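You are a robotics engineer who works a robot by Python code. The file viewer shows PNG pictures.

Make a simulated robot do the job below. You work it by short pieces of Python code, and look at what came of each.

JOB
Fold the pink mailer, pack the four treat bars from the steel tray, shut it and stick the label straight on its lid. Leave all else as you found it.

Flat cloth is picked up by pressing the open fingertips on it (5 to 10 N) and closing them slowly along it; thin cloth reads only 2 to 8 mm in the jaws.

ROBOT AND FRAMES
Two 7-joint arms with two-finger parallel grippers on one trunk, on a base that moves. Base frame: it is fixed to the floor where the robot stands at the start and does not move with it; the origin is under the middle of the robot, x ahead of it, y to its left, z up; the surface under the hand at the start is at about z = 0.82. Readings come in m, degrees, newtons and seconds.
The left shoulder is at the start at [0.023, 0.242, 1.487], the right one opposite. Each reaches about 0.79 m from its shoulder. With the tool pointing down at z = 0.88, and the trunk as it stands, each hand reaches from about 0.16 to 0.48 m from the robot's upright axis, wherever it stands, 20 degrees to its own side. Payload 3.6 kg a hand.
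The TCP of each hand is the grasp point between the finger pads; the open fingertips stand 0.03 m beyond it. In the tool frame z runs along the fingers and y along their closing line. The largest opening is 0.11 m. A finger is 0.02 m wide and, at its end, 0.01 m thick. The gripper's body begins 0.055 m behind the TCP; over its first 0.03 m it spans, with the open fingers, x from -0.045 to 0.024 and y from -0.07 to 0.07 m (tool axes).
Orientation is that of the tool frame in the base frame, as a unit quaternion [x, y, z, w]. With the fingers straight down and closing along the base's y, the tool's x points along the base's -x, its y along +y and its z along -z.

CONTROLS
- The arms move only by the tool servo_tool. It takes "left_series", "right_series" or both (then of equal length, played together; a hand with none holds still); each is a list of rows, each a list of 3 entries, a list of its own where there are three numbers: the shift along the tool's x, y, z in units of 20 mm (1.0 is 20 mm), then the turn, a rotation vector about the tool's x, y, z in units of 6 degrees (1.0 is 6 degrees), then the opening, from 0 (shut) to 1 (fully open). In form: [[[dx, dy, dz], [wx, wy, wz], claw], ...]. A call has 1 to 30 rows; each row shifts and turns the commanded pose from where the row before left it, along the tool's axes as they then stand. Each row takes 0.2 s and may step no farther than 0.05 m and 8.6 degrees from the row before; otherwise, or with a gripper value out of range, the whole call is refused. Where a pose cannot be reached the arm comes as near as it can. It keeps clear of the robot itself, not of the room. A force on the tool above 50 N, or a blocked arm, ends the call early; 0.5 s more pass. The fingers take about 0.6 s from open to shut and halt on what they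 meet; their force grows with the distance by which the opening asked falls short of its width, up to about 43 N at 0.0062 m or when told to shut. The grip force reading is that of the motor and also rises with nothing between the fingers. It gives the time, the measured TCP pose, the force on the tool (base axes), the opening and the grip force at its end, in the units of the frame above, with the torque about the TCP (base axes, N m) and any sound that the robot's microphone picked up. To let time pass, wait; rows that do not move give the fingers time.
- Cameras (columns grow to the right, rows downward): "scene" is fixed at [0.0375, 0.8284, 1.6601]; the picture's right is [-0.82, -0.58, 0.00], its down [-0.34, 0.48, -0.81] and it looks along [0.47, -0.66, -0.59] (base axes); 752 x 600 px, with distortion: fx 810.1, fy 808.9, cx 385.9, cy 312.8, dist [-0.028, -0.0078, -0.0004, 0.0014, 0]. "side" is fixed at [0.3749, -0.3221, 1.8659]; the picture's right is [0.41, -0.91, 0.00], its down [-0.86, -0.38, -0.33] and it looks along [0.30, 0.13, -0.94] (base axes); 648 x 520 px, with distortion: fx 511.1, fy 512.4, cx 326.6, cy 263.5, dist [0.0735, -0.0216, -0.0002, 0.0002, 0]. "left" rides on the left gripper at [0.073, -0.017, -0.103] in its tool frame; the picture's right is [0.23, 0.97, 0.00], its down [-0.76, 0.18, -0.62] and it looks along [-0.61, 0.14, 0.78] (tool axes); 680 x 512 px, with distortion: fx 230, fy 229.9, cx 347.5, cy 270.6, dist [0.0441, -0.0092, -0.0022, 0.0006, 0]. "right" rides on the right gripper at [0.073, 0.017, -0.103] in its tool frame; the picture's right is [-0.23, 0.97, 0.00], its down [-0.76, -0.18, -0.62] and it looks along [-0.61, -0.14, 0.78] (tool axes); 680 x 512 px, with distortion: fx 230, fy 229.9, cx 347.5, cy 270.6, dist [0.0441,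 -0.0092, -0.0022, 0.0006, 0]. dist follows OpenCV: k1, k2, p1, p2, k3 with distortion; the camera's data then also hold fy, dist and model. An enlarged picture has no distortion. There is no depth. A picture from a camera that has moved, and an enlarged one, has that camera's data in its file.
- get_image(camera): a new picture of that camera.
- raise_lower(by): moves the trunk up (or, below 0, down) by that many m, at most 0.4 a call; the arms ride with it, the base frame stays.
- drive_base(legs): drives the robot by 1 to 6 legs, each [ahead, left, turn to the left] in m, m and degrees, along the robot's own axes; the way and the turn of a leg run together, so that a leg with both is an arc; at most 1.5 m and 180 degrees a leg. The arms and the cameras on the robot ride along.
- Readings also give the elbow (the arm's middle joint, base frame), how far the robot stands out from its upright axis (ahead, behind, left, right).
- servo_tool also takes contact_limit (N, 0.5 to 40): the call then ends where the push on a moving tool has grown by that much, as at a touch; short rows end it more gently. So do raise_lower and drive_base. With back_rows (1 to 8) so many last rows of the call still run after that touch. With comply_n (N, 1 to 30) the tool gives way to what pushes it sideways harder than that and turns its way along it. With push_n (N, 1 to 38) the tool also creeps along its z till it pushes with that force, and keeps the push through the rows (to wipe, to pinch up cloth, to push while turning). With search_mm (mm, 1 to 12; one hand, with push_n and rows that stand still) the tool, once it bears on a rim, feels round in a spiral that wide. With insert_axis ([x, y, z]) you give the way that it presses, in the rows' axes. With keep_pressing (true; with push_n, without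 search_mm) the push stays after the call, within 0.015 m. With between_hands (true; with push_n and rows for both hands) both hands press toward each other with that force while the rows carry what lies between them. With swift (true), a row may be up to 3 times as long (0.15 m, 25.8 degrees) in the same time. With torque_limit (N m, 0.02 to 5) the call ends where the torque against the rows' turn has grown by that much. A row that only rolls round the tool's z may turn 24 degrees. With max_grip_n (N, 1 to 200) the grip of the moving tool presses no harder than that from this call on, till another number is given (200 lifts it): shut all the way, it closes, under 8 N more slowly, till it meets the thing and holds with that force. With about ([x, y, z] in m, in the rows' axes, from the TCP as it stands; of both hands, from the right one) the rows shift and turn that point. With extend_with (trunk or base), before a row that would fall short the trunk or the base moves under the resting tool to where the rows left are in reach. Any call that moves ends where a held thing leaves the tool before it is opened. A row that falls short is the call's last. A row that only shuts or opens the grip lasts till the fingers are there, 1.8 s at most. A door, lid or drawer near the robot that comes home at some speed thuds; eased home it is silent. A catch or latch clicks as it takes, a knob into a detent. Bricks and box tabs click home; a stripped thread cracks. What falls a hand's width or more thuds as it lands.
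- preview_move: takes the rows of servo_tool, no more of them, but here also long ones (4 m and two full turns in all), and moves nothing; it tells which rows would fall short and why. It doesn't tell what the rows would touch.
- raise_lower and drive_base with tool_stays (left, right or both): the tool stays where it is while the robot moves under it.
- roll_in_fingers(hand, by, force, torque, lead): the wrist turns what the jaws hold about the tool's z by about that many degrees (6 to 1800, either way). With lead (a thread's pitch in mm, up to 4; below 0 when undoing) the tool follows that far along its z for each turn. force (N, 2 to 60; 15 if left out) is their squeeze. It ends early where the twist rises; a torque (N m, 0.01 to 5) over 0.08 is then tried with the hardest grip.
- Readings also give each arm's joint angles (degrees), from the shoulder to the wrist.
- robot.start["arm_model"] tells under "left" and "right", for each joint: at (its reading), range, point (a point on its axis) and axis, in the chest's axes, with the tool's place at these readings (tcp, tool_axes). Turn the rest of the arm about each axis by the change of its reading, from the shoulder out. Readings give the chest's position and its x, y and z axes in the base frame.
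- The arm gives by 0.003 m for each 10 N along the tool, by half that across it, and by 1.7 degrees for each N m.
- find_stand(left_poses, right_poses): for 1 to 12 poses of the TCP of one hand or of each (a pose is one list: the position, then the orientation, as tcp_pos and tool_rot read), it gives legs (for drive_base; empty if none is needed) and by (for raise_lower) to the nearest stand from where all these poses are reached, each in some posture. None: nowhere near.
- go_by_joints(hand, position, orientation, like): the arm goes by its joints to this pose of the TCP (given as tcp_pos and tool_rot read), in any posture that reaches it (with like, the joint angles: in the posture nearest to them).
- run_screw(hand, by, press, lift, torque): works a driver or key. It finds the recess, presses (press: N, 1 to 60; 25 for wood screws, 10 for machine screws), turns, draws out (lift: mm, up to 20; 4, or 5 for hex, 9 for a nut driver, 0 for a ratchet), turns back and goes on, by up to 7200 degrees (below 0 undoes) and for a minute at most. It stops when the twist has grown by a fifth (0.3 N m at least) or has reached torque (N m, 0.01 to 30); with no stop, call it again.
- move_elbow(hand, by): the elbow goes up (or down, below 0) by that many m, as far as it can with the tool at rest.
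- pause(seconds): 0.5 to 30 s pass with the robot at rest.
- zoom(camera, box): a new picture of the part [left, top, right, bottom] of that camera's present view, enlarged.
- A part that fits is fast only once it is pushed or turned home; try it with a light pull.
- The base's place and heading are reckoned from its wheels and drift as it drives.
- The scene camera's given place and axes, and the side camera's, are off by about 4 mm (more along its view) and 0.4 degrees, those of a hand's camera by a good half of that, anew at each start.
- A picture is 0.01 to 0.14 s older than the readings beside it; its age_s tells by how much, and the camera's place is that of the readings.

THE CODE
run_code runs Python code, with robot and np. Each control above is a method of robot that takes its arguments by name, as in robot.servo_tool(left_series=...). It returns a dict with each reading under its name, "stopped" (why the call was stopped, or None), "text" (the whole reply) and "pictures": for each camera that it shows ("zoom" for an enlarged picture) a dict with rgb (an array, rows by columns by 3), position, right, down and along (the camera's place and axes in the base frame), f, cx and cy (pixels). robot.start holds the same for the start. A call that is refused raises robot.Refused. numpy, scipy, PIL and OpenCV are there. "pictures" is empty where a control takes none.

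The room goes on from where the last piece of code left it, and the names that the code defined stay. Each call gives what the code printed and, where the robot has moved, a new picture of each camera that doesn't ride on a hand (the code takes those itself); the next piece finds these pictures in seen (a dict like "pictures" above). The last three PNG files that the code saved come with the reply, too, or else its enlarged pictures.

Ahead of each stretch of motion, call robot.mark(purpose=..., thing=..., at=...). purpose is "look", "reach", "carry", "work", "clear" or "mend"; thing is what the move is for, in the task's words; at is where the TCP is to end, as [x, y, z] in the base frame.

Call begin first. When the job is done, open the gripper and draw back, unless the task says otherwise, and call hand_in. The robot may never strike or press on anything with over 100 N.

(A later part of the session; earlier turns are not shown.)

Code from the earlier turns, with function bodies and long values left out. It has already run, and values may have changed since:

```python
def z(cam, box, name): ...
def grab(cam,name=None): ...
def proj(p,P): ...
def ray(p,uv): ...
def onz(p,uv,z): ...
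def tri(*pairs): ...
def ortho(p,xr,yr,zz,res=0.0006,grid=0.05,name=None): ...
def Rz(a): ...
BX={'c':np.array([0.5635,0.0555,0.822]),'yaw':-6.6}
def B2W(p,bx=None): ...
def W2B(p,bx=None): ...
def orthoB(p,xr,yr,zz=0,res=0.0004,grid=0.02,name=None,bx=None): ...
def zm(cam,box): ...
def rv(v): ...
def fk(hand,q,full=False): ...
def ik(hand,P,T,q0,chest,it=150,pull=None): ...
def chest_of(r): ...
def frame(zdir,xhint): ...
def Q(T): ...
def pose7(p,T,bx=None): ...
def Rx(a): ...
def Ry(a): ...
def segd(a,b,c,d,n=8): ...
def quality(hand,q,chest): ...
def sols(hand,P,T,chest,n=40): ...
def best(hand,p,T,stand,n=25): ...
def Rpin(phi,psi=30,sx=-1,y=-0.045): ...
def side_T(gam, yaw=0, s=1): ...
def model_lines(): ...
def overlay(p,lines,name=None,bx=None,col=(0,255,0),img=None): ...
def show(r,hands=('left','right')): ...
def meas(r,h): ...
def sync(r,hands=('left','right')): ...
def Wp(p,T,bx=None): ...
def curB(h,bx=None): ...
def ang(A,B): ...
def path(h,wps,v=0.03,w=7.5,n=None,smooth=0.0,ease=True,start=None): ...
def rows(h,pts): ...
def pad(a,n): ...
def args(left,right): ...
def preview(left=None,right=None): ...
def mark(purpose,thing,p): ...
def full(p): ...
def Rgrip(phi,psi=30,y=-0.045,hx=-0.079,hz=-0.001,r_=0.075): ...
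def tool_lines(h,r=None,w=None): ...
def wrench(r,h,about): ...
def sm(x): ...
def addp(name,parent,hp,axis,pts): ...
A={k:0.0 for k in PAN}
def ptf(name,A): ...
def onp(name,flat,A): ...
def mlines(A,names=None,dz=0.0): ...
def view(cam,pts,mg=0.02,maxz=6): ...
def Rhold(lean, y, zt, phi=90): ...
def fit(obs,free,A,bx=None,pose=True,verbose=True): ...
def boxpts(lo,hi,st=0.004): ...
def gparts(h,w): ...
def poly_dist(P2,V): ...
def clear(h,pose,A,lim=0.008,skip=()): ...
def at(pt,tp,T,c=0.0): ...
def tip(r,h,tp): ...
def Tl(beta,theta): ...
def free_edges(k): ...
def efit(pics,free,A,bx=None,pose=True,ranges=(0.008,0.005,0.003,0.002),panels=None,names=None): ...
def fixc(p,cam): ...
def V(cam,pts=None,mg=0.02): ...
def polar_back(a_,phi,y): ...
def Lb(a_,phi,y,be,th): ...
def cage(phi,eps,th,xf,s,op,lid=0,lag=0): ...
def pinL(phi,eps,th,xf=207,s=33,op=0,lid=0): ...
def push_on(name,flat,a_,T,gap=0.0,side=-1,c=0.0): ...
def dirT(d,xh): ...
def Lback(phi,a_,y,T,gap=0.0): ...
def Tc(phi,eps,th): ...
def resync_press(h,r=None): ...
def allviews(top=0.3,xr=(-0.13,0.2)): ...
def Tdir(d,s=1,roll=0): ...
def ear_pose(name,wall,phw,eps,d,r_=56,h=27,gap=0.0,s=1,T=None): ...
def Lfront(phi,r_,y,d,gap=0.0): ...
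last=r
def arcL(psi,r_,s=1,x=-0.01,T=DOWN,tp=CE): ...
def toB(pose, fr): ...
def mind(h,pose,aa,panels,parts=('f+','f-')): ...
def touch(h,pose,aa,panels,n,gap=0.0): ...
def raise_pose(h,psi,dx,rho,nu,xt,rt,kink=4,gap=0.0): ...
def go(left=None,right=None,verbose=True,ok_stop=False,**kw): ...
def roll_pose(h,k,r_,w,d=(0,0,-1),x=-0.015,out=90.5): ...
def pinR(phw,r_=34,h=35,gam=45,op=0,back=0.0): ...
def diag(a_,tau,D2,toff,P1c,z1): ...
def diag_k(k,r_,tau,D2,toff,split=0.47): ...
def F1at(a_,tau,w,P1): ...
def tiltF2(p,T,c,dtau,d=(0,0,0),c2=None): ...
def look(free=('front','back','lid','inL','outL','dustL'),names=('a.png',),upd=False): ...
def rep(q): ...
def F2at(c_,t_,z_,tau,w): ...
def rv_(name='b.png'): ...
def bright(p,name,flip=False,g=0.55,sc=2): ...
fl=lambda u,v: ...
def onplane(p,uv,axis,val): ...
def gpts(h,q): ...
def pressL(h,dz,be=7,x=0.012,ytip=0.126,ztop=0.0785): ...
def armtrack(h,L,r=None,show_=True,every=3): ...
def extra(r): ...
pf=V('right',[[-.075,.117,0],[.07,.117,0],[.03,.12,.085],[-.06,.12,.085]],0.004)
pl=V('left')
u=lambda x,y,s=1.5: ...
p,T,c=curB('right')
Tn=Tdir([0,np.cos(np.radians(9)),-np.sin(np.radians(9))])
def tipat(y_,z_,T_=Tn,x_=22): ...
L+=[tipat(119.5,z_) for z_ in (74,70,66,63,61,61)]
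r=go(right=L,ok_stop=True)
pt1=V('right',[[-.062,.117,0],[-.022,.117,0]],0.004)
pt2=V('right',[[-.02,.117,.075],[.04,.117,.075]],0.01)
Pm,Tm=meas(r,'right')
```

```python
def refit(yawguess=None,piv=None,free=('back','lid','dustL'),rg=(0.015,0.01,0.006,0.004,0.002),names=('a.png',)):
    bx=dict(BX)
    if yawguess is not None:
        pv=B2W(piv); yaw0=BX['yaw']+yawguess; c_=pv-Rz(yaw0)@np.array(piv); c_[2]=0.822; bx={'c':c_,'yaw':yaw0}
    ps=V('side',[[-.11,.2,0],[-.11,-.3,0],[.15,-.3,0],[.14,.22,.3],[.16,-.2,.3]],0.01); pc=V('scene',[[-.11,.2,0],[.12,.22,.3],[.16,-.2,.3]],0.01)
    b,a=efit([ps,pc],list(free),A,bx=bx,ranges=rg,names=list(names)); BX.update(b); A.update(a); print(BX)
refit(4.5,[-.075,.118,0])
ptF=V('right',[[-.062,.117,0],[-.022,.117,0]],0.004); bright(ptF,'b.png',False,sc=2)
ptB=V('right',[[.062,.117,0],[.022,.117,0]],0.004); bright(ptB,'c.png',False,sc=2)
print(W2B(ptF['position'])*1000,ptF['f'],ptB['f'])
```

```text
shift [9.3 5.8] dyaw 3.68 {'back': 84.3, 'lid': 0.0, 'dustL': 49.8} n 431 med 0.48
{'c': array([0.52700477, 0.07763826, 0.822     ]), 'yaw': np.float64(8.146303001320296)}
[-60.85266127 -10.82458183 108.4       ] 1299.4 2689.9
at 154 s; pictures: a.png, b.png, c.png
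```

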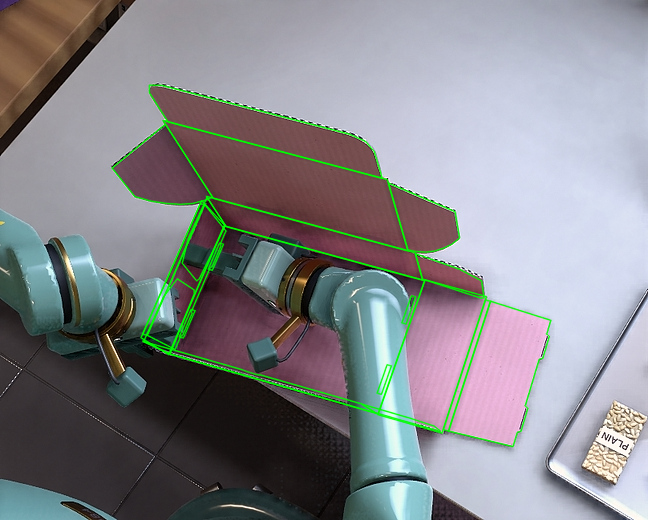

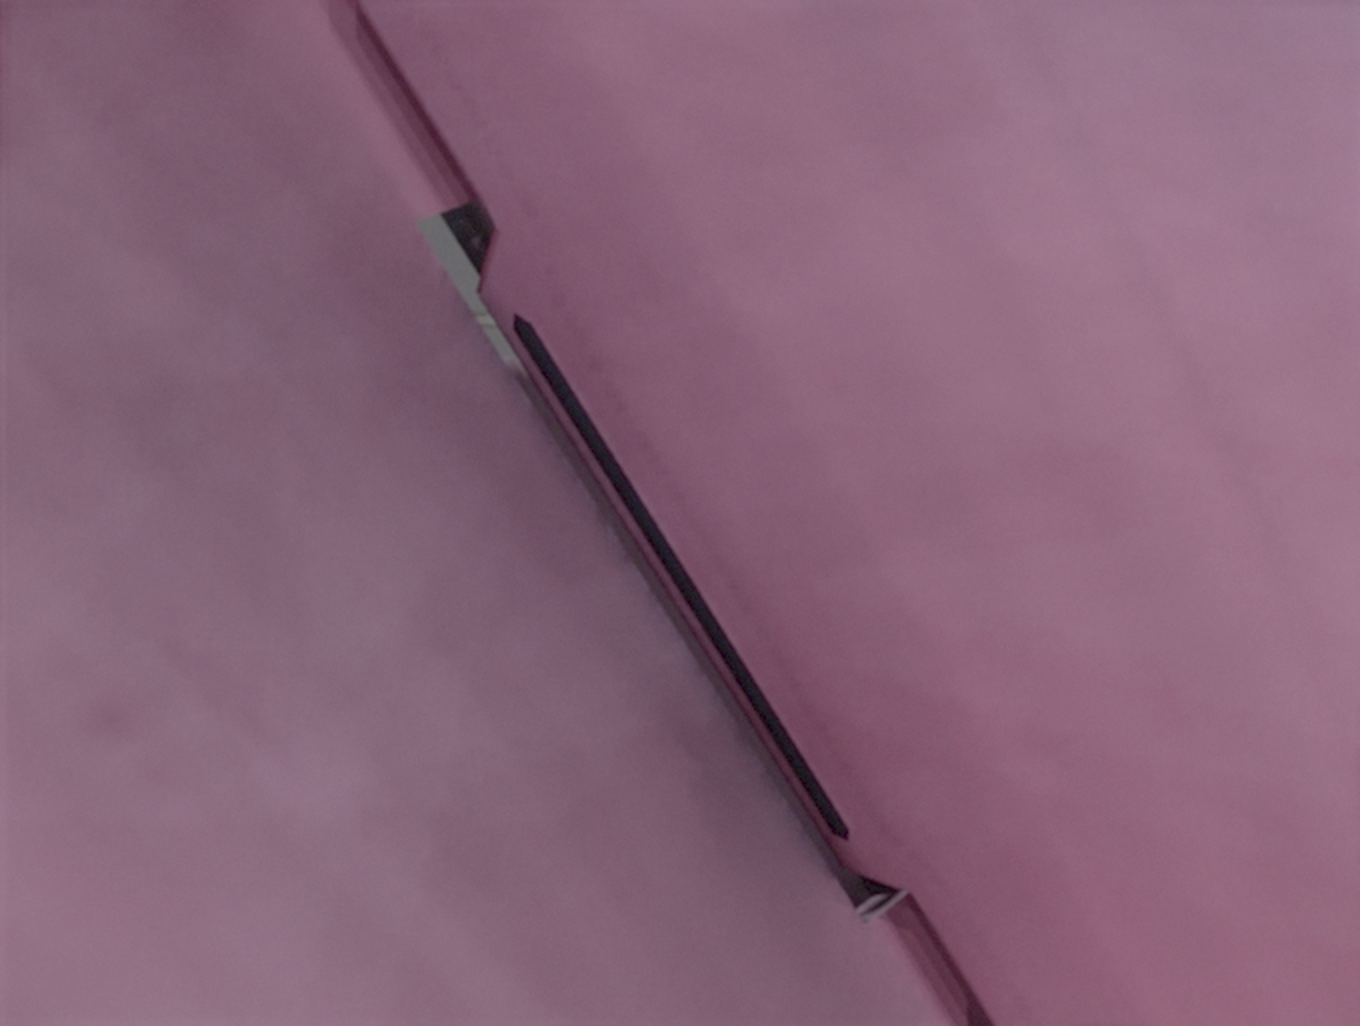

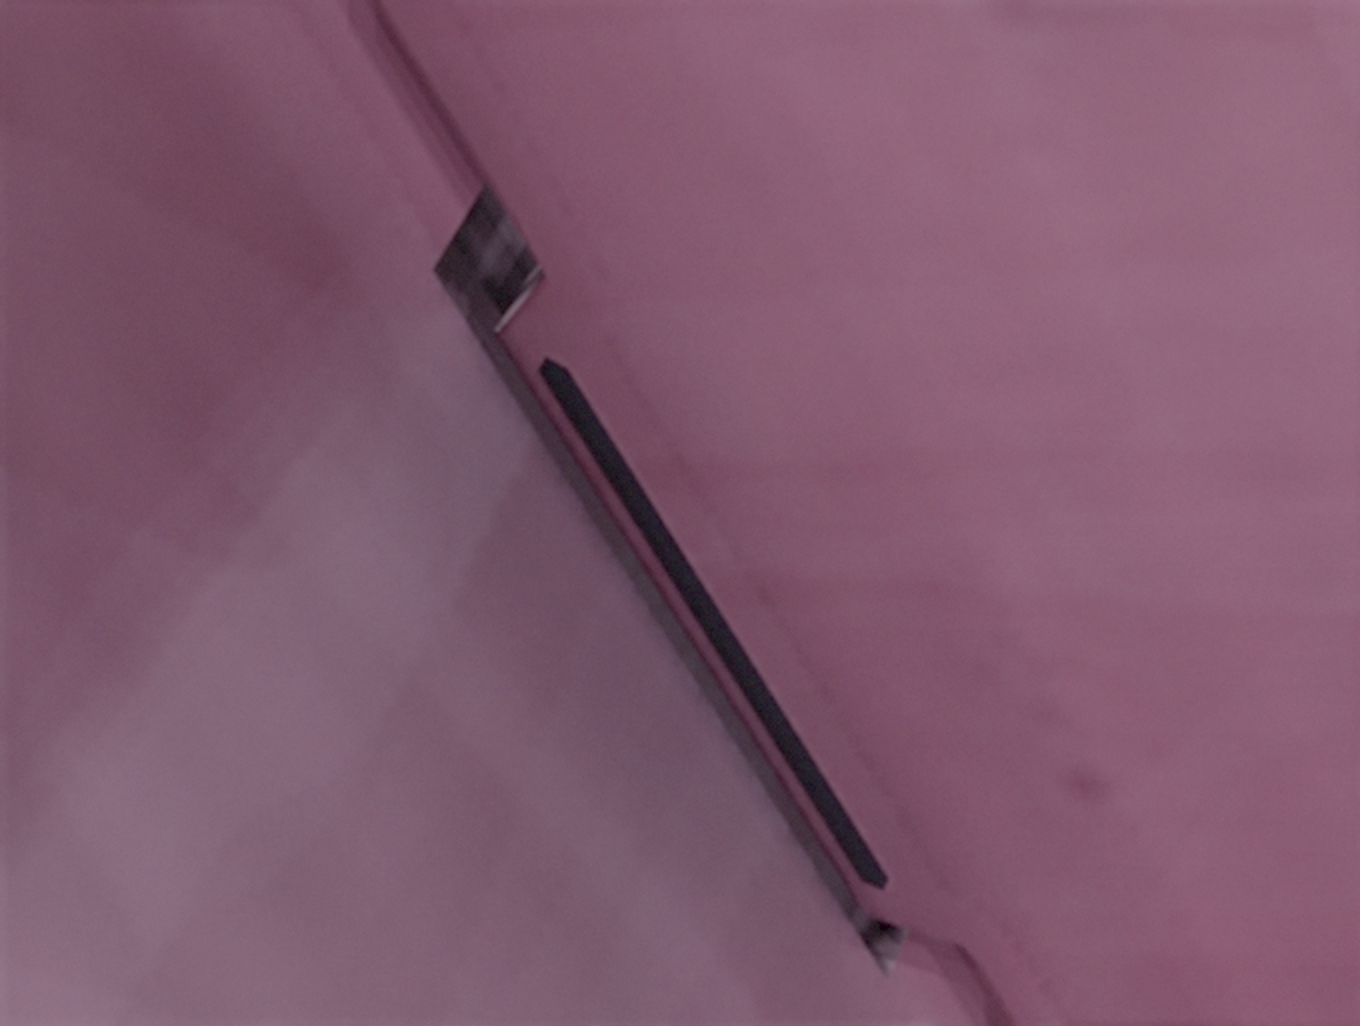

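```python
u2=lambda x,y:((x+.5)/2-.5,(y+.5)/2-.5)
def tabdepth(p,slot,tab,bead,wb):
    S=np.array([onplane(p,u2(*uv),2,1.5) for uv in slot]); print('slot',S.round(2).tolist(),'len',round(abs(S[1,0]-S[0,0]),1))
    for nm,pair in (('tab',tab),('bead',bead),('wallbottom',wb)):
        best=None
        for y_ in np.arange(105,125,0.05):
            P=np.array([onplane(p,u2(*uv),1,y_) for uv in pair]); e=abs(P[:,0].mean()-S[:,0].mean())
            if best is None or e<best[0]: best=(e,y_-S[:,1].mean(),P[:,2].mean()-1.5,abs(P[1,0]-P[0,0]))
        print(nm,'dy from near edge %.2f, z over floor %.2f, len %.1f'%best[1:])
tabdepth(ptB,[(434,270),(886,976)],[(497,331),(866,917)],[(546,360),(884,886)],[(544,275),(962,946)])
tabdepth(ptF,[(418,221),(865,921)],[(480,290),(845,869)],[(517,316),(846,838)],[(496,229),(908,893)])
```

```text
slot [[23.64, 110.0, 1.5], [56.07, 110.04, 1.5]] len 32.4
tab dy from near edge 0.18, z over floor 0.59, len 26.9
bead dy from near edge 0.23, z over floor 1.79, len 24.1
wallbottom dy from near edge 0.28, z over floor 3.38, len 30.6
slot [[-59.47, 110.08, 1.5], [-26.93, 110.07, 1.5]] len 32.5
tab dy from near edge -0.92, z over floor 1.62, len 26.7
bead dy from near edge -0.42, z over floor 2.25, len 24.1
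wallbottom dy from near edge -0.77, z over floor 4.13, len 30.4
at 154 s; pictures: none, as the robot has not moved
```

```python
Pm,Tm=meas(last,'right'); print('tip now',(W2B(Pm+Tm@np.array([0,.004,.03]))*1000).round(1))
p,T,c=curB('right'); print(T[:,2], (p+T@np.array([0,-.01,.03]))*1000)
Tn=Tdir([0.03,np.cos(np.radians(7)),-np.sin(np.radians(7))])
L=path('right',[(p+[0,-.004,.004],T,0),tipat(113,80,Tn,22),tipat(127,81,Tn,22)],v=0.012,w=3,smooth=0.3)
L+=[tipat(127,z_,Tn,22) for z_ in (76,72,68,65,63,63)]
print(len(L),[clear('right',q_,A,0.006) for q_ in L[:7]])
mark('mend','pink mailer: press the left tabs home',L[-1][0])
r=go(right=L,ok_stop=True); extra(r)
pt2=V('right',[[-.02,.117,.075],[.04,.117,.075]],0.01); bright(pt2,'b.png',False,sc=1.2)
ptB=V('right',[[.062,.117,0],[.022,.117,0]],0.004); bright(ptB,'c.png',False,sc=2)
Pm,Tm=meas(r,'right'); print((W2B(Pm+Tm@np.array([0,-.01,.03]))*1000).round(1))
```

```text
tip now [ 18.9 115.4  74.8]
[ 0.06332157  0.98565645 -0.15643447] [ 19.91457857 112.6250987   61.        ]
10 [{'f+/topL': np.float64(5.3), 'f+/inL': np.float64(3.9), 'f-/topL': np.float64(5.3), 'f-/inL': np.float64(3.9)}, {'f-/topL': np.float64(5.0), 'f-/inL': np.float64(3.6)}, {'f-/topL': np.float64(4.5), 'f-/inL': np.float64(5.8)}, {'f-/topL': np.float64(5.7)}, {'f-/outL': np.float64(2.8), 'f-/topL': np.float64(0.7), 'f-/inL': np.float64(2.0)}, {'f-/beL': np.float64(2.4), 'f-/outL': np.float64(0.0), 'f-/topL': np.float64(0.0), 'f-/inL': np.float64(0.0)}, {'f+/outL': np.float64(4.9), 'f+/topL': np.float64(2.7), 'f+/inL': np.float64(4.1), 'f-/beL': np.float64(0.0), 'f-/outL': np.float64(0.0), 'f-/topL': np.float64(0.0), 'f-/inL': np.float64(0.0)}]
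t 155.9 stopped: None
  left B [-80.5 116.7  70.9] F [ 2.93  2.81 -0.2 ] M [-0.034 -0.025  0.05 ] w 0.0154 ff 10.9 q [60.2, 35.5, -92.1, 123.1, 86.6, -105.1, 166.9]
  right B [20.1 97.6 83.9] F [-3.65 -5.74 23.  ] M [0.348 0.243 0.11 ] w 0.0003 ff 32.8 q [38.0, 3.8, -55.2, 57.4, 139.8, -71.3, 8.1]
  >> right joints allow a turn about the tool's z of: [170.0, -190.0]
  >> stops so far: 1, the hardest at 76 N
['stops so far: 1, the hardest at 76 N']
[ 20.9 126.4  70.8]
at 156 s; pictures: scene, side, b.png, c.png
```

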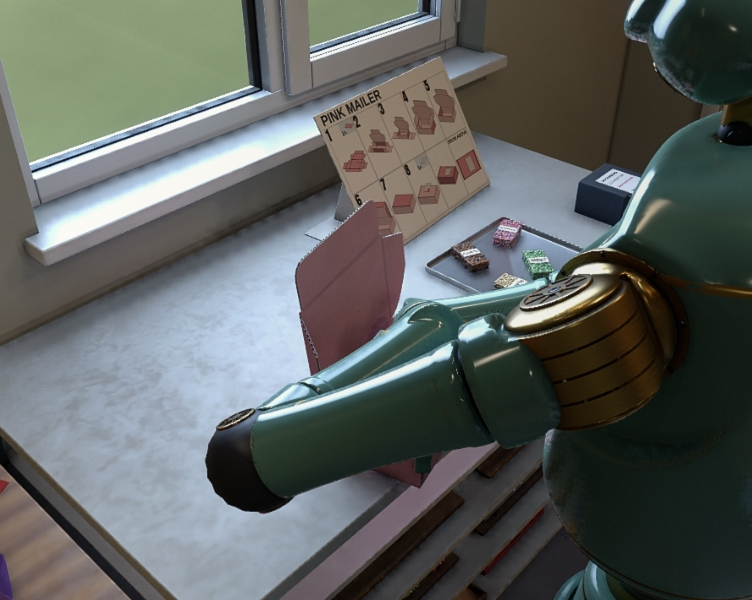

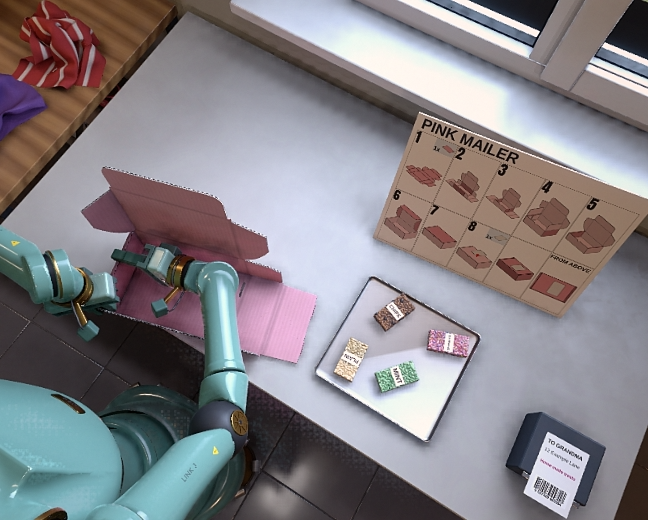

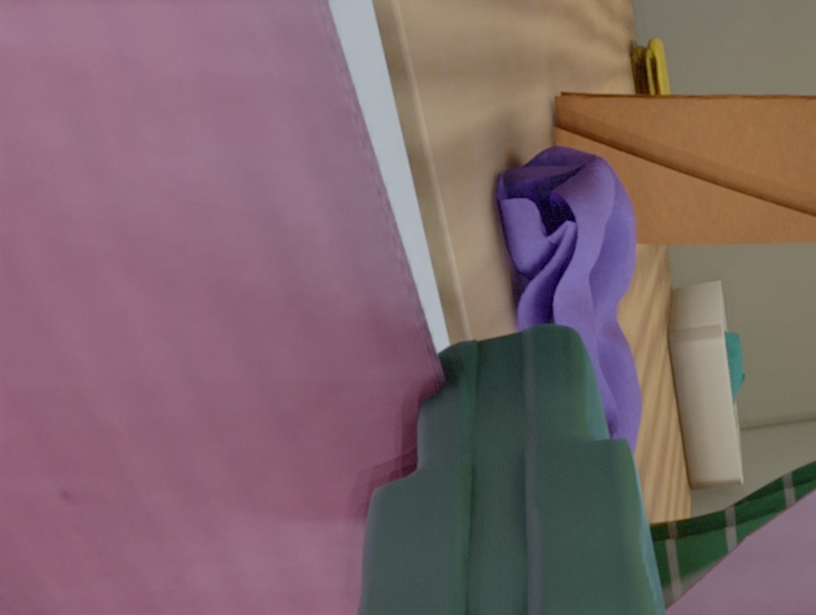

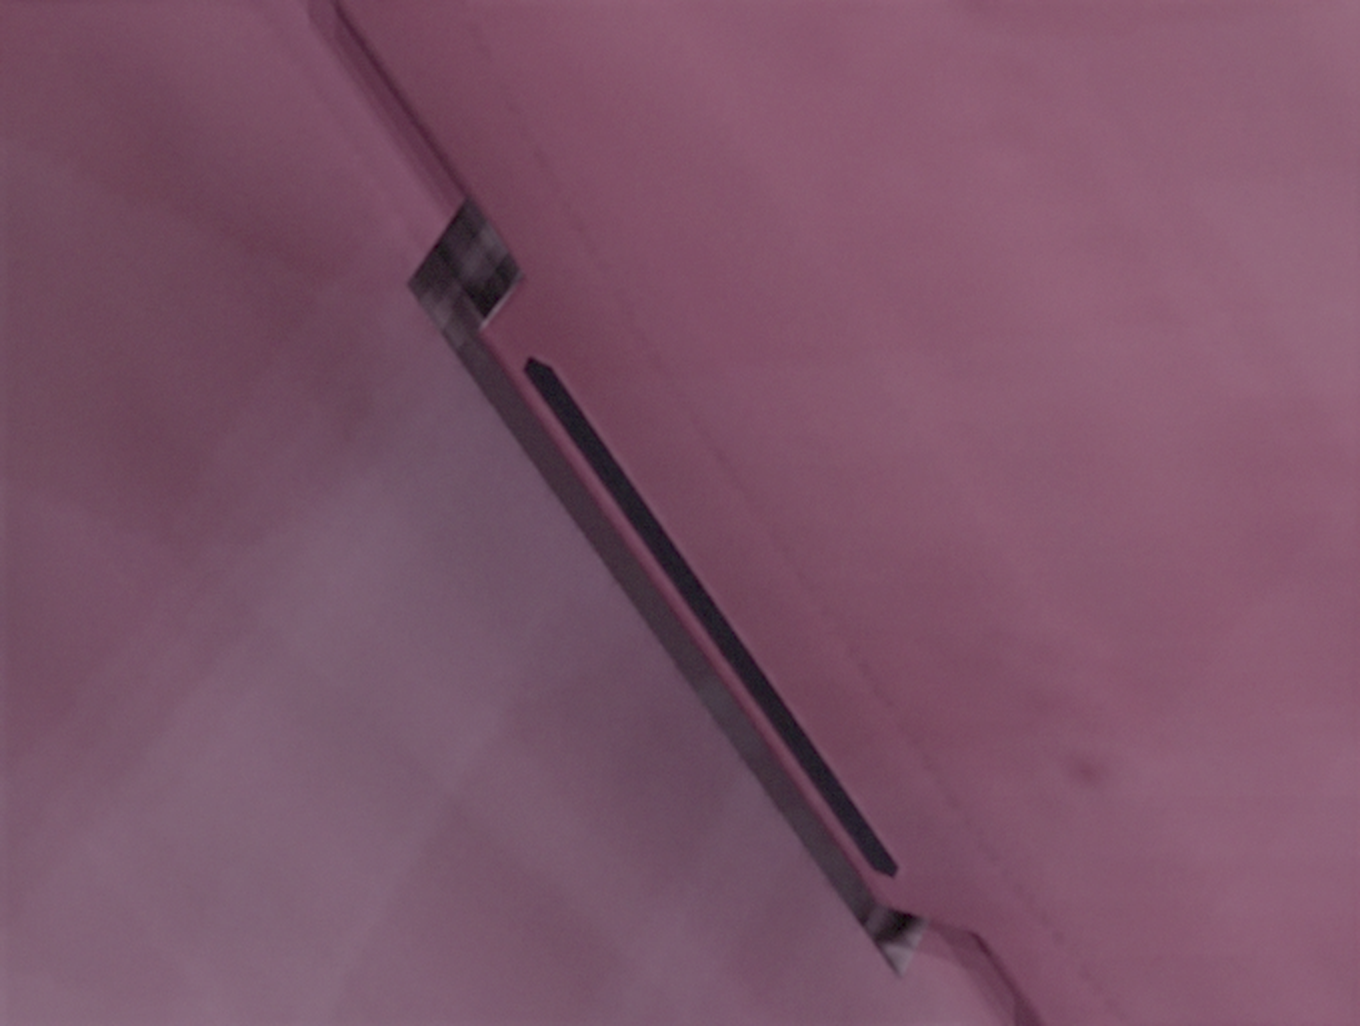

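```python
tabdepth(ptB,[(408,285),(901,976)],[(481,327),(881,906)],[(530,358),(895,875)],[(524,275),(977,934)])
p,T,c=curB('left'); print(p*1000,c*110)
L=[(p-[0,0,dz/1000],T,c) for dz in (2.5,5,7.5,10,10)]
mark('work','pink mailer: press the left tabs home',L[-1][0])
r=go(left=L,ok_stop=True); extra(r)
ptB=V('right',[[.062,.117,0],[.022,.117,0]],0.004); bright(ptB,'c.png',False,sc=2)
```

```text
slot [[24.0, 110.14, 1.5], [56.56, 109.93, 1.5]] len 32.6
tab dy from near edge 0.91, z over floor 0.39, len 27.4
bead dy from near edge 0.91, z over floor 1.54, len 24.5
wallbottom dy from near edge 0.86, z over floor 3.24, len 31.0
[-81.30900259 117.4585794   70.09484958] 13.999999999999998
t 157.2 stopped: None
  left B [-79.1 115.9  70. ] F [ 2.08  6.07 22.5 ] M [ 0.214 -0.132  0.07 ] w 0.0154 ff 12.3 q [60.1, 35.2, -92.3, 122.9, 86.2, -105.3, 167.0]
  right B [20.1 97.6 83.7] F [-2.72 -6.28 21.7 ] M [0.338 0.174 0.16 ] w 0.0003 ff 33.2 q [38.0, 3.7, -55.2, 57.1, 139.9, -71.4, 7.9]
  >> left joints allow a turn about the tool's z of: [340.0, 0.0]
  >> stops so far: 1, the hardest at 76 N
['stops so far: 1, the hardest at 76 N']
at 158 s; pictures: scene, side, c.png
```

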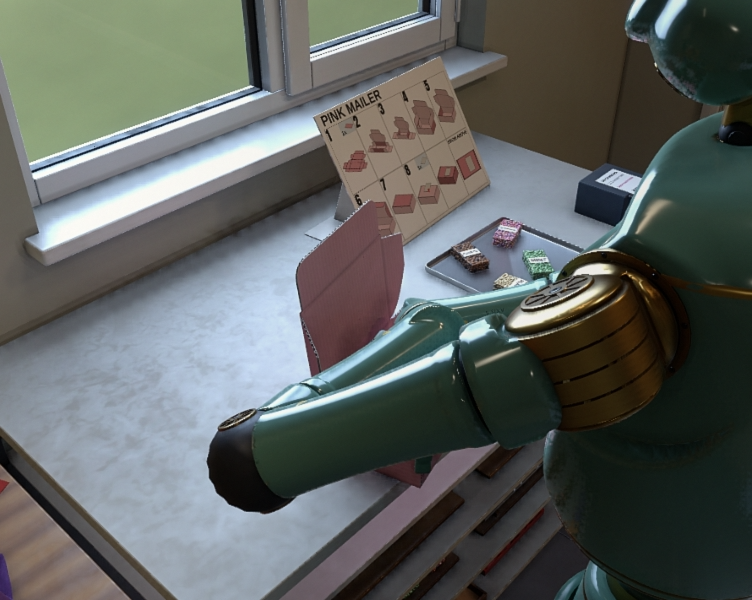

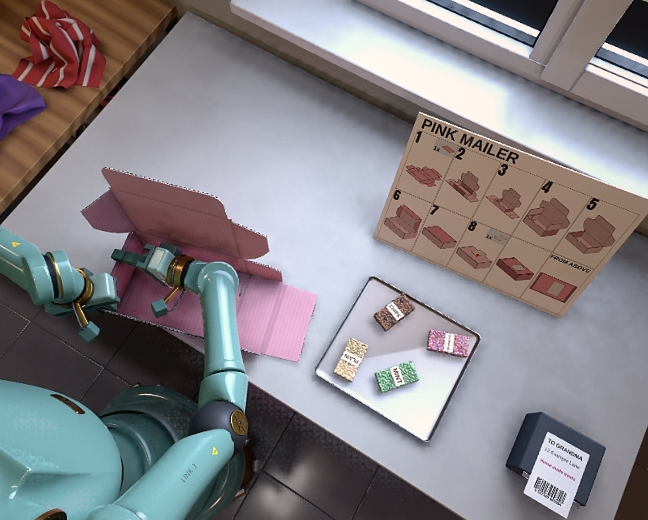

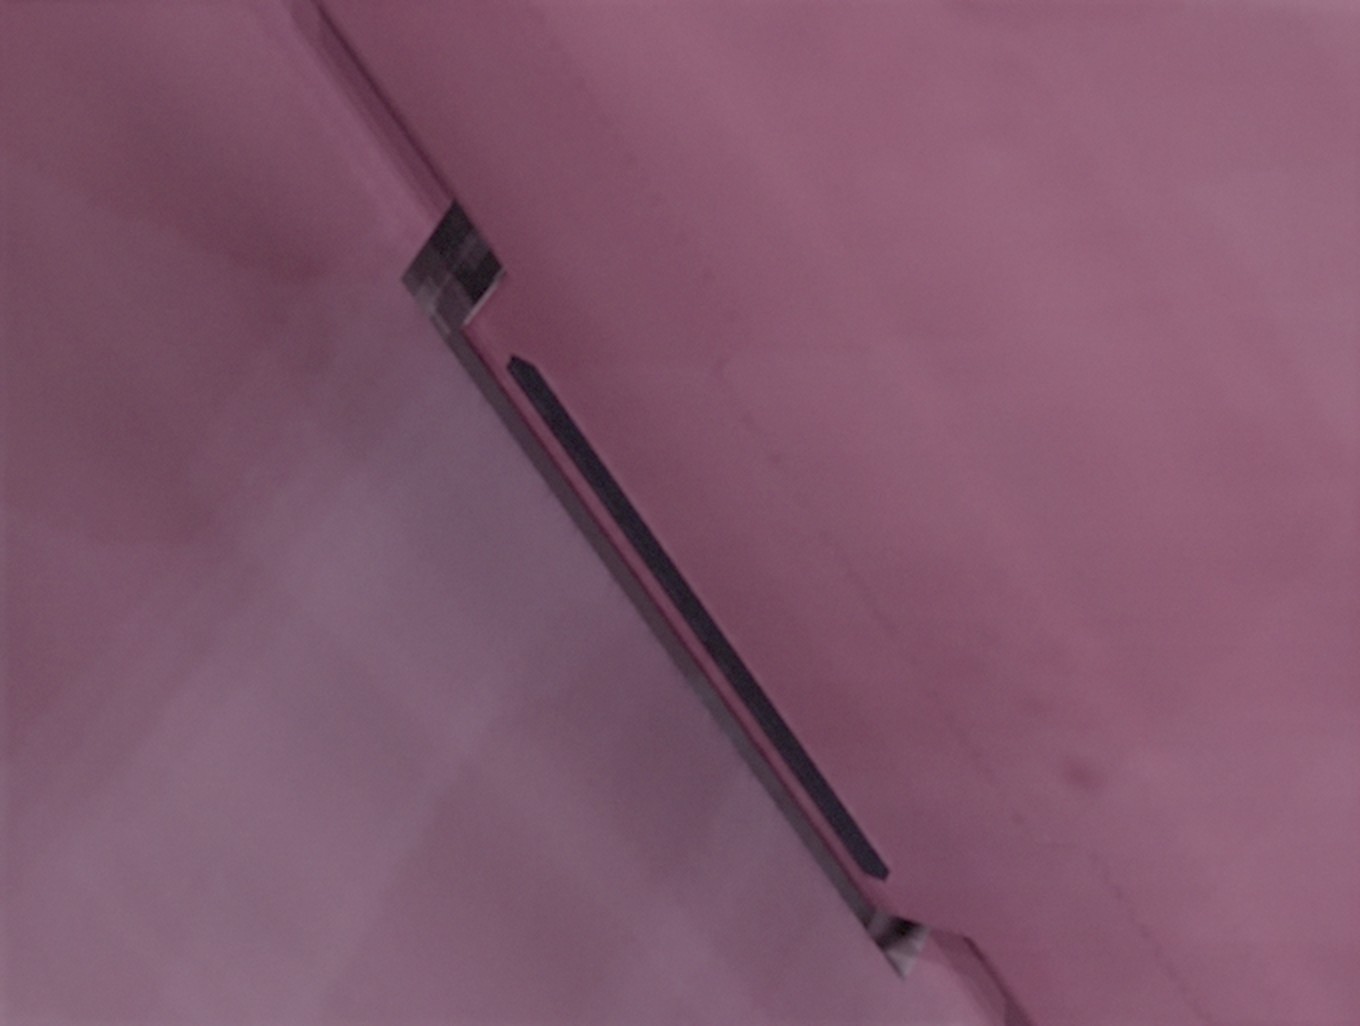

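```python
tabdepth(ptB,[(401,279),(905,981)],[(464,324),(880,913)],[(513,355),(886,878)],[(505,272),(968,937)])
pc=V('scene',[[-.09,.13,0],[.0,.13,0],[-.09,.1,.05]],0.01); bright(pc,'a.png',sc=1.5,g=0.6)
pl=V('left',[[-.085,.125,.075],[-.06,.11,.04],[-.06,.13,.075]],0.006); bright(pl,'b.png',sc=1.5,g=0.5)
ps2=V('side',[[.04,.105,.06],[.09,.13,.08],[.09,.1,.08],[.04,.13,.08]],0.005); bright(ps2,'c.png',sc=1.5)
```

```text
slot [[23.87, 110.4, 1.5], [56.47, 110.4, 1.5]] len 32.6
tab dy from near edge 0.85, z over floor 0.11, len 27.4
bead dy from near edge 0.95, z over floor 1.04, len 24.3
wallbottom dy from near edge 0.95, z over floor 2.63, len 30.7
at 158 s; pictures: a.png, b.png, c.png
```

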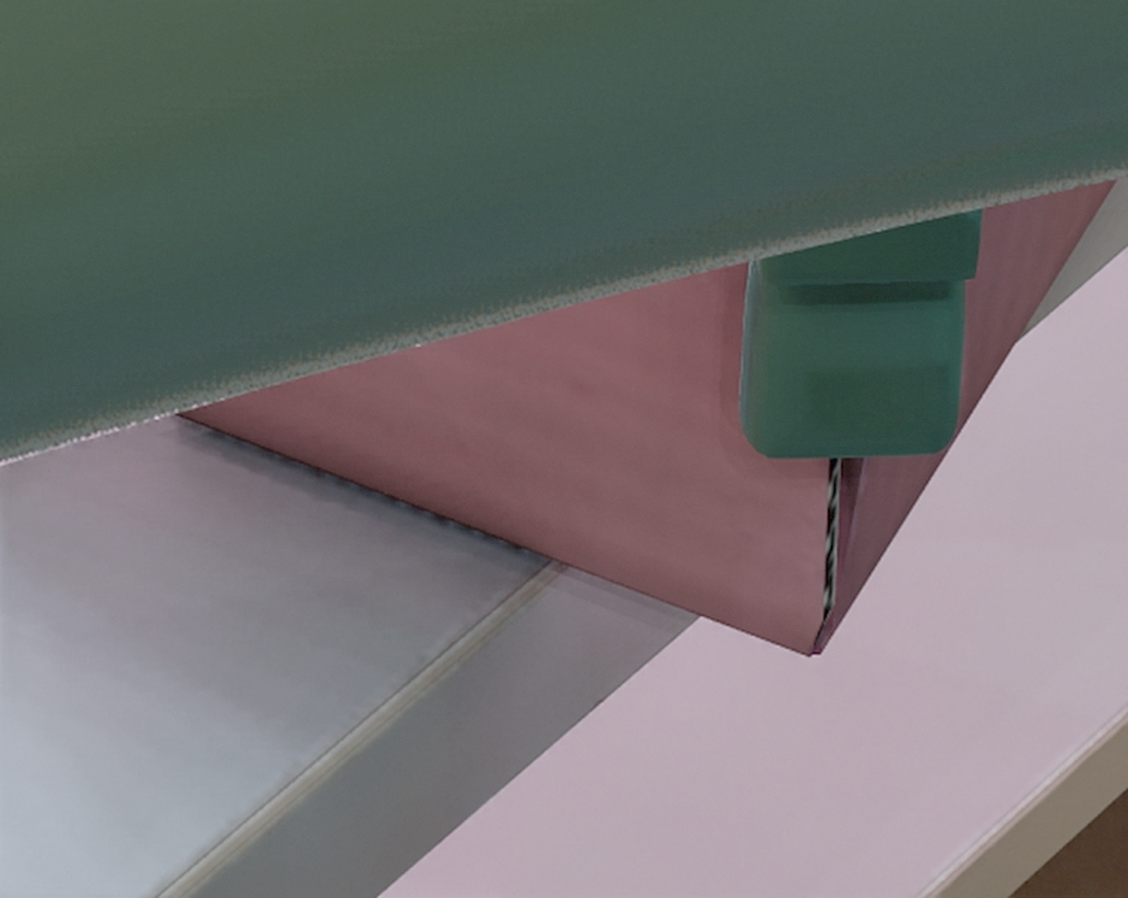

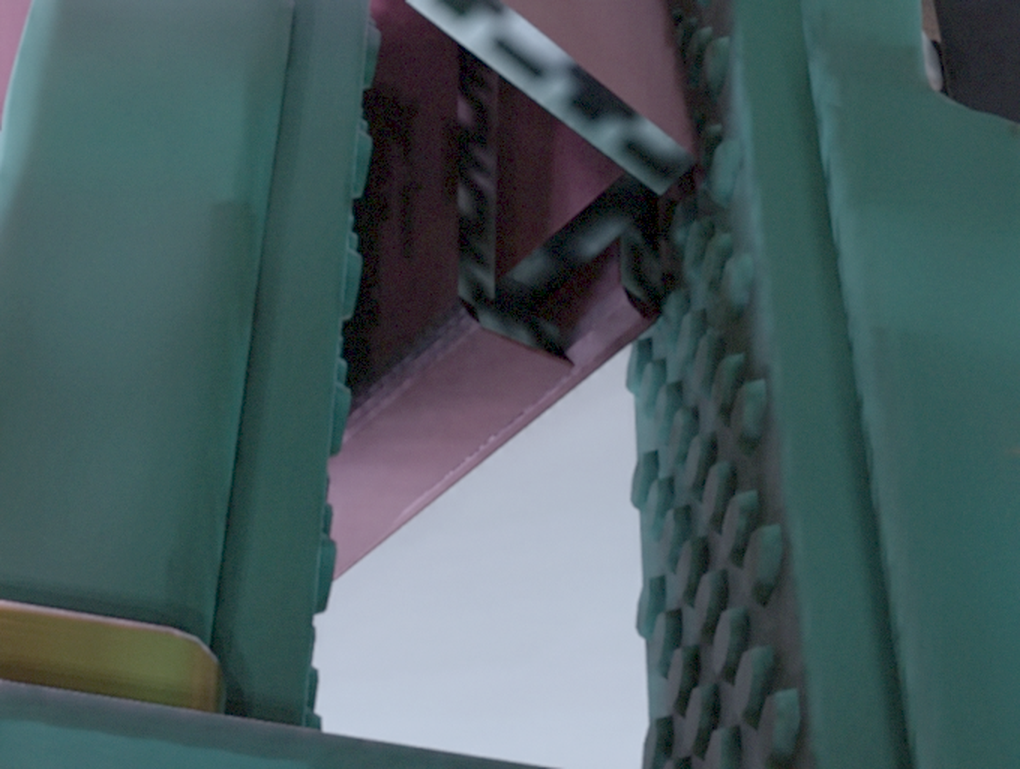

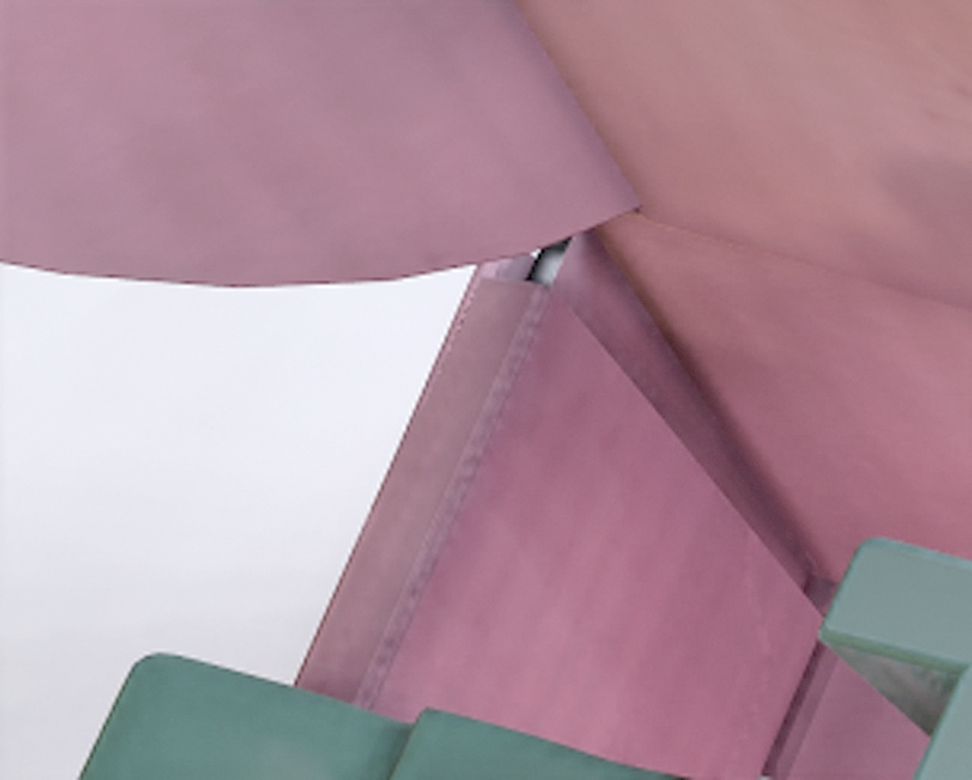

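```python
print(W2B(pl['position'])*1000)
for nm,uv,x_ in [('strip top inner',(480,325),-76),('strip top outer',(572,366),-76),('strip under inner',(495,305),-76),('strip under outer',(555,335),-76),('inner wall face top',(460,297),-76),('inner wall back top',(497,293),-76),('outer wall top out',(657,318),-80),('outer wall top in',(622,287),-80),('front wall top corner out',(697,160),-83),('front wall top corner in',(662,193),-80)]:
    print(nm,onplane(pl,u(*uv),0,x_).round(1))
```

```text
[-136.88725441   66.32812808  171.5       ]
strip top inner [-76.  117.8  71.5]
strip top outer [-76.  123.7  69.5]
strip under inner [-76.  118.7  69.2]
strip under outer [-76.  122.6  68.1]
inner wall face top [-76.  116.5  70.5]
inner wall back top [-76.  118.8  68.2]
outer wall top out [-80.  125.6  67.8]
outer wall top in [-80.  123.3  67.5]
front wall top corner out [-83.  125.8  57.4]
front wall top corner in [-80.  126.3  56.8]
at 158 s; pictures: none, as the robot has not moved
```

```python
p,T,c=curB('left')
L=[(p+[-.0001*dz,.00012*dz,-dz/1000],T,c) for dz in (2,4,6,8,8)]
r=go(left=L,ok_stop=True); extra(r)
ptB=V('right',[[.062,.117,0],[.022,.117,0]],0.004); bright(ptB,'c.png',False,sc=2)
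```

```text
t 158.8 stopped: None
  left B [-79.9 116.9  62.9] F [ 4.37  5.13 26.  ] M [ 0.219 -0.233  0.06 ] w 0.016 ff 14.2 q [59.3, 35.1, -92.4, 122.2, 84.8, -104.7, 166.4]
  right B [20.5 98.7 83.5] F [-1.26 -3.15 19.6 ] M [ 0.339 -0.17   0.02 ] w 0.0003 ff 33.0 q [38.0, 3.7, -55.2, 57.2, 139.7, -71.2, 7.8]
  >> left joints allow a turn about the tool's z of: [340.0, 0.0]
  >> stops so far: 1, the hardest at 76 N
['stops so far: 1, the hardest at 76 N']
at 159 s; pictures: scene, side, c.png
```

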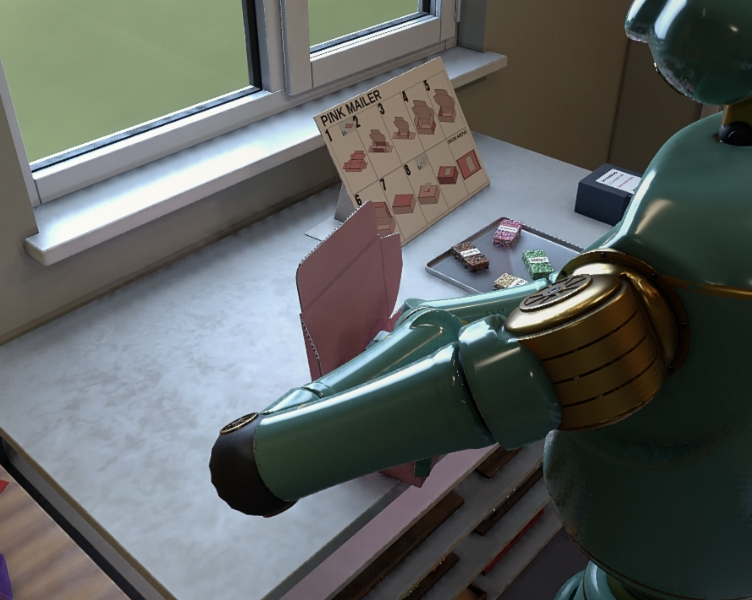

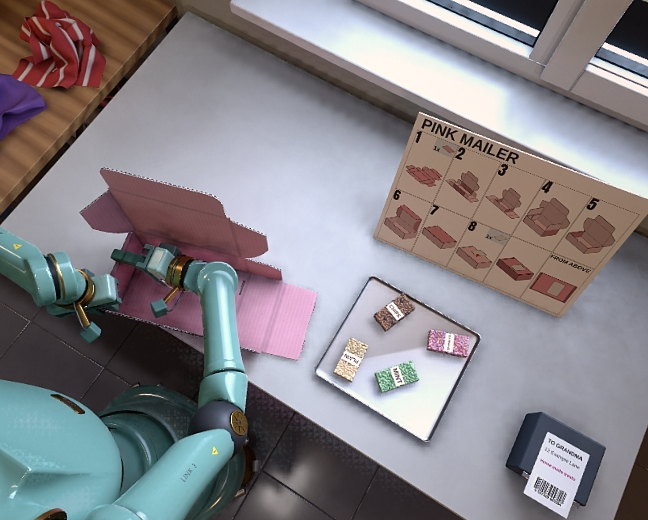

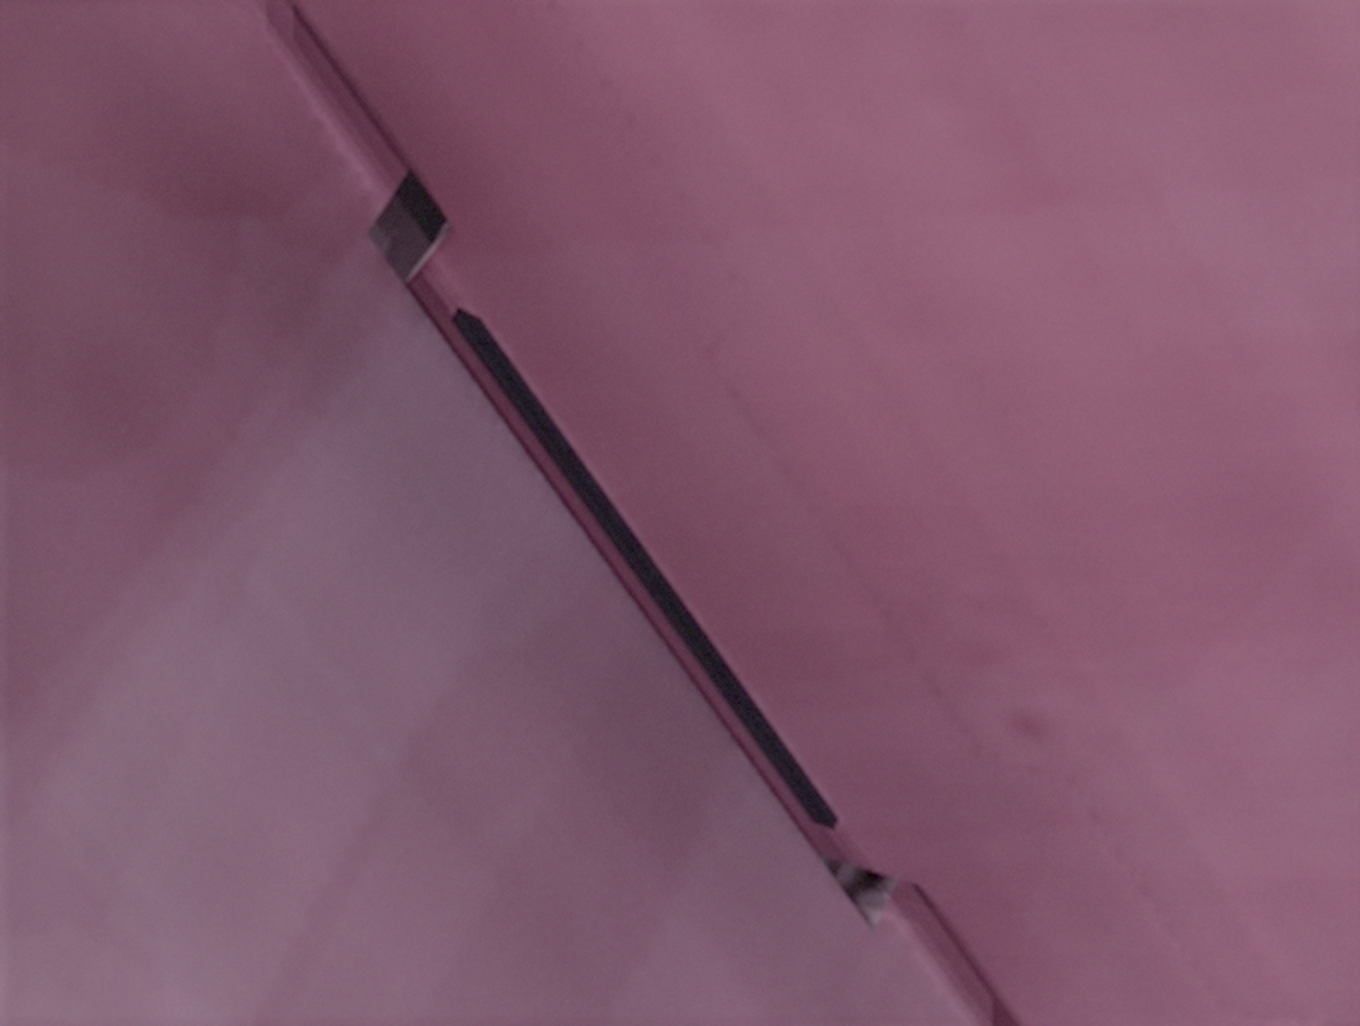

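```python
tabdepth(ptB,[(369,233),(875,927)],[(408,280),(826,858)],[(458,309),(836,826)],[(449,225),(919,885)])
ptF=V('right',[[-.062,.117,0],[-.022,.117,0]],0.004); bright(ptF,'b.png',False,sc=2)
```

```text
slot [[21.94, 109.89, 1.5], [54.46, 110.31, 1.5]] len 32.5
tab dy from near edge 1.00, z over floor -0.89, len 26.9
bead dy from near edge 1.05, z over floor 0.16, len 24.0
wallbottom dy from near edge 1.05, z over floor 1.77, len 30.5
at 159 s; pictures: b.png
```

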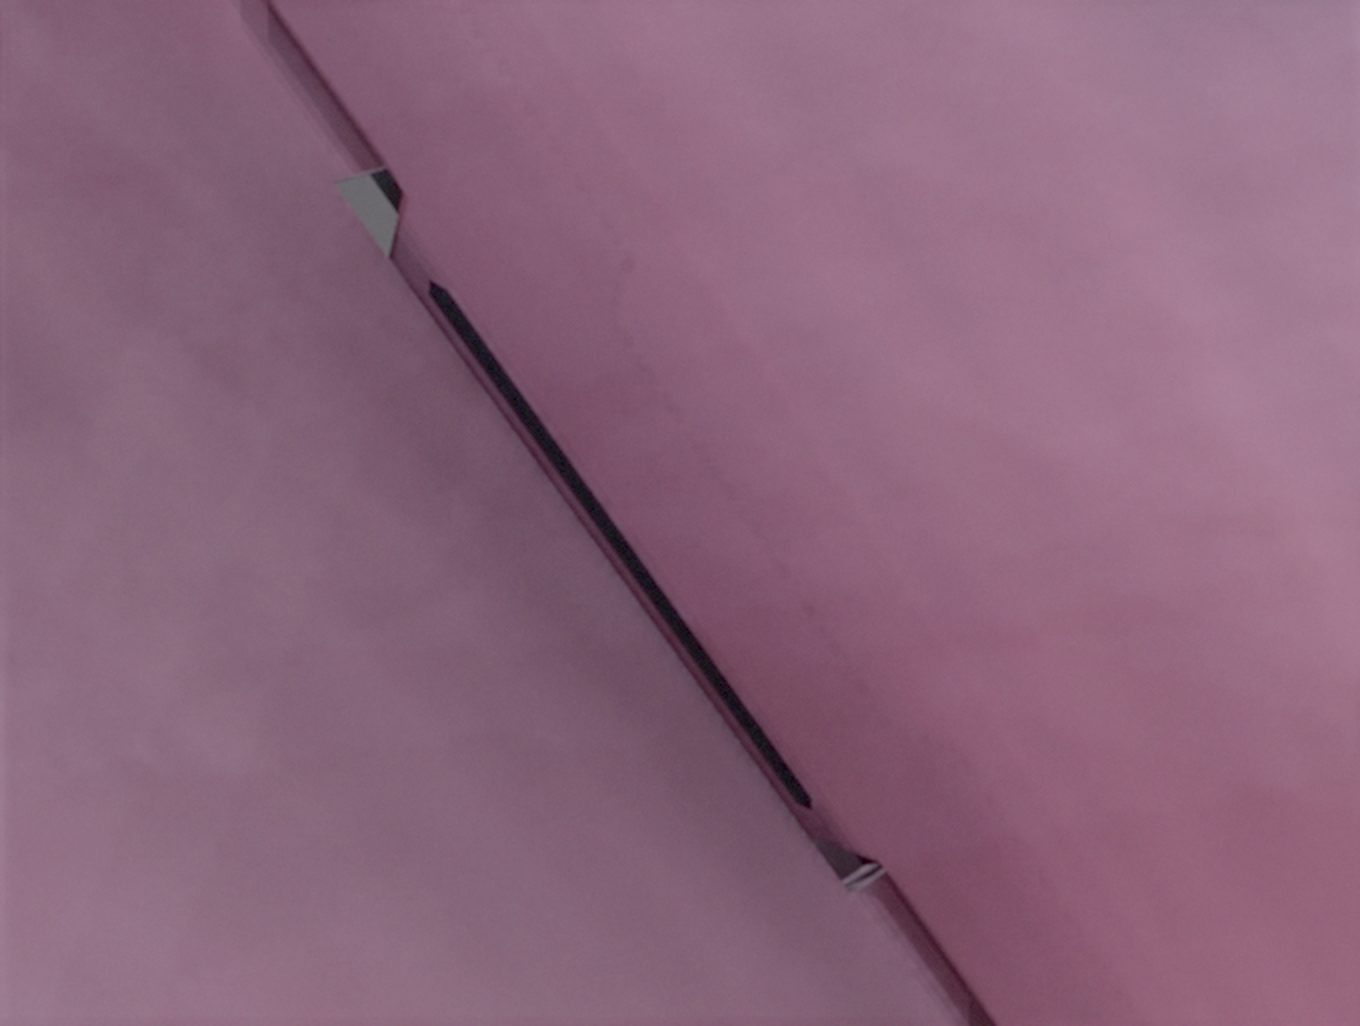

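```python
p,T,c=curB('left'); pR,TR_,cR=curB('right')
L=[(p,T,0),(p,T,0)]+[(p+[-.0001*dz,.00012*dz,-dz/1000],T,0) for dz in (2,4,6,8,9,9)]
R_=[(pR-[0,0,.001*min(i+1,3)],TR_,0) for i in range(len(L))]
r=go(left=L,right=R_,ok_stop=True,max_grip_n=22); extra(r)
ptB=V('right',[[.062,.117,0],[.022,.117,0]],0.004); bright(ptB,'c.png',False,sc=2)
```

```text
t 161.2 stopped: None
  left B [-78.2 116.1  60.5] F [ 6.8   3.07 40.8 ] M [ 0.171 -0.358  0.05 ] w 0.016 ff 21.8 q [58.7, 35.3, -92.3, 121.9, 83.6, -104.0, 165.8]
  right B [20.1 99.1 84.7] F [-2.94 -2.91 26.4 ] M [0.528 0.015 0.14 ] w 0.0003 ff 32.9 q [38.0, 3.1, -54.8, 56.2, 140.3, -72.0, 7.3]
  >> left joints allow a turn about the tool's z of: [340.0, -10.0]
  >> right joints allow a turn about the tool's z of: [180.0, -190.0]
  >> heard: click, click
  >> stops so far: 1, the hardest at 76 N
['heard: click, click', 'stops so far: 1, the hardest at 76 N']
at 161 s; pictures: scene, side, c.png
```

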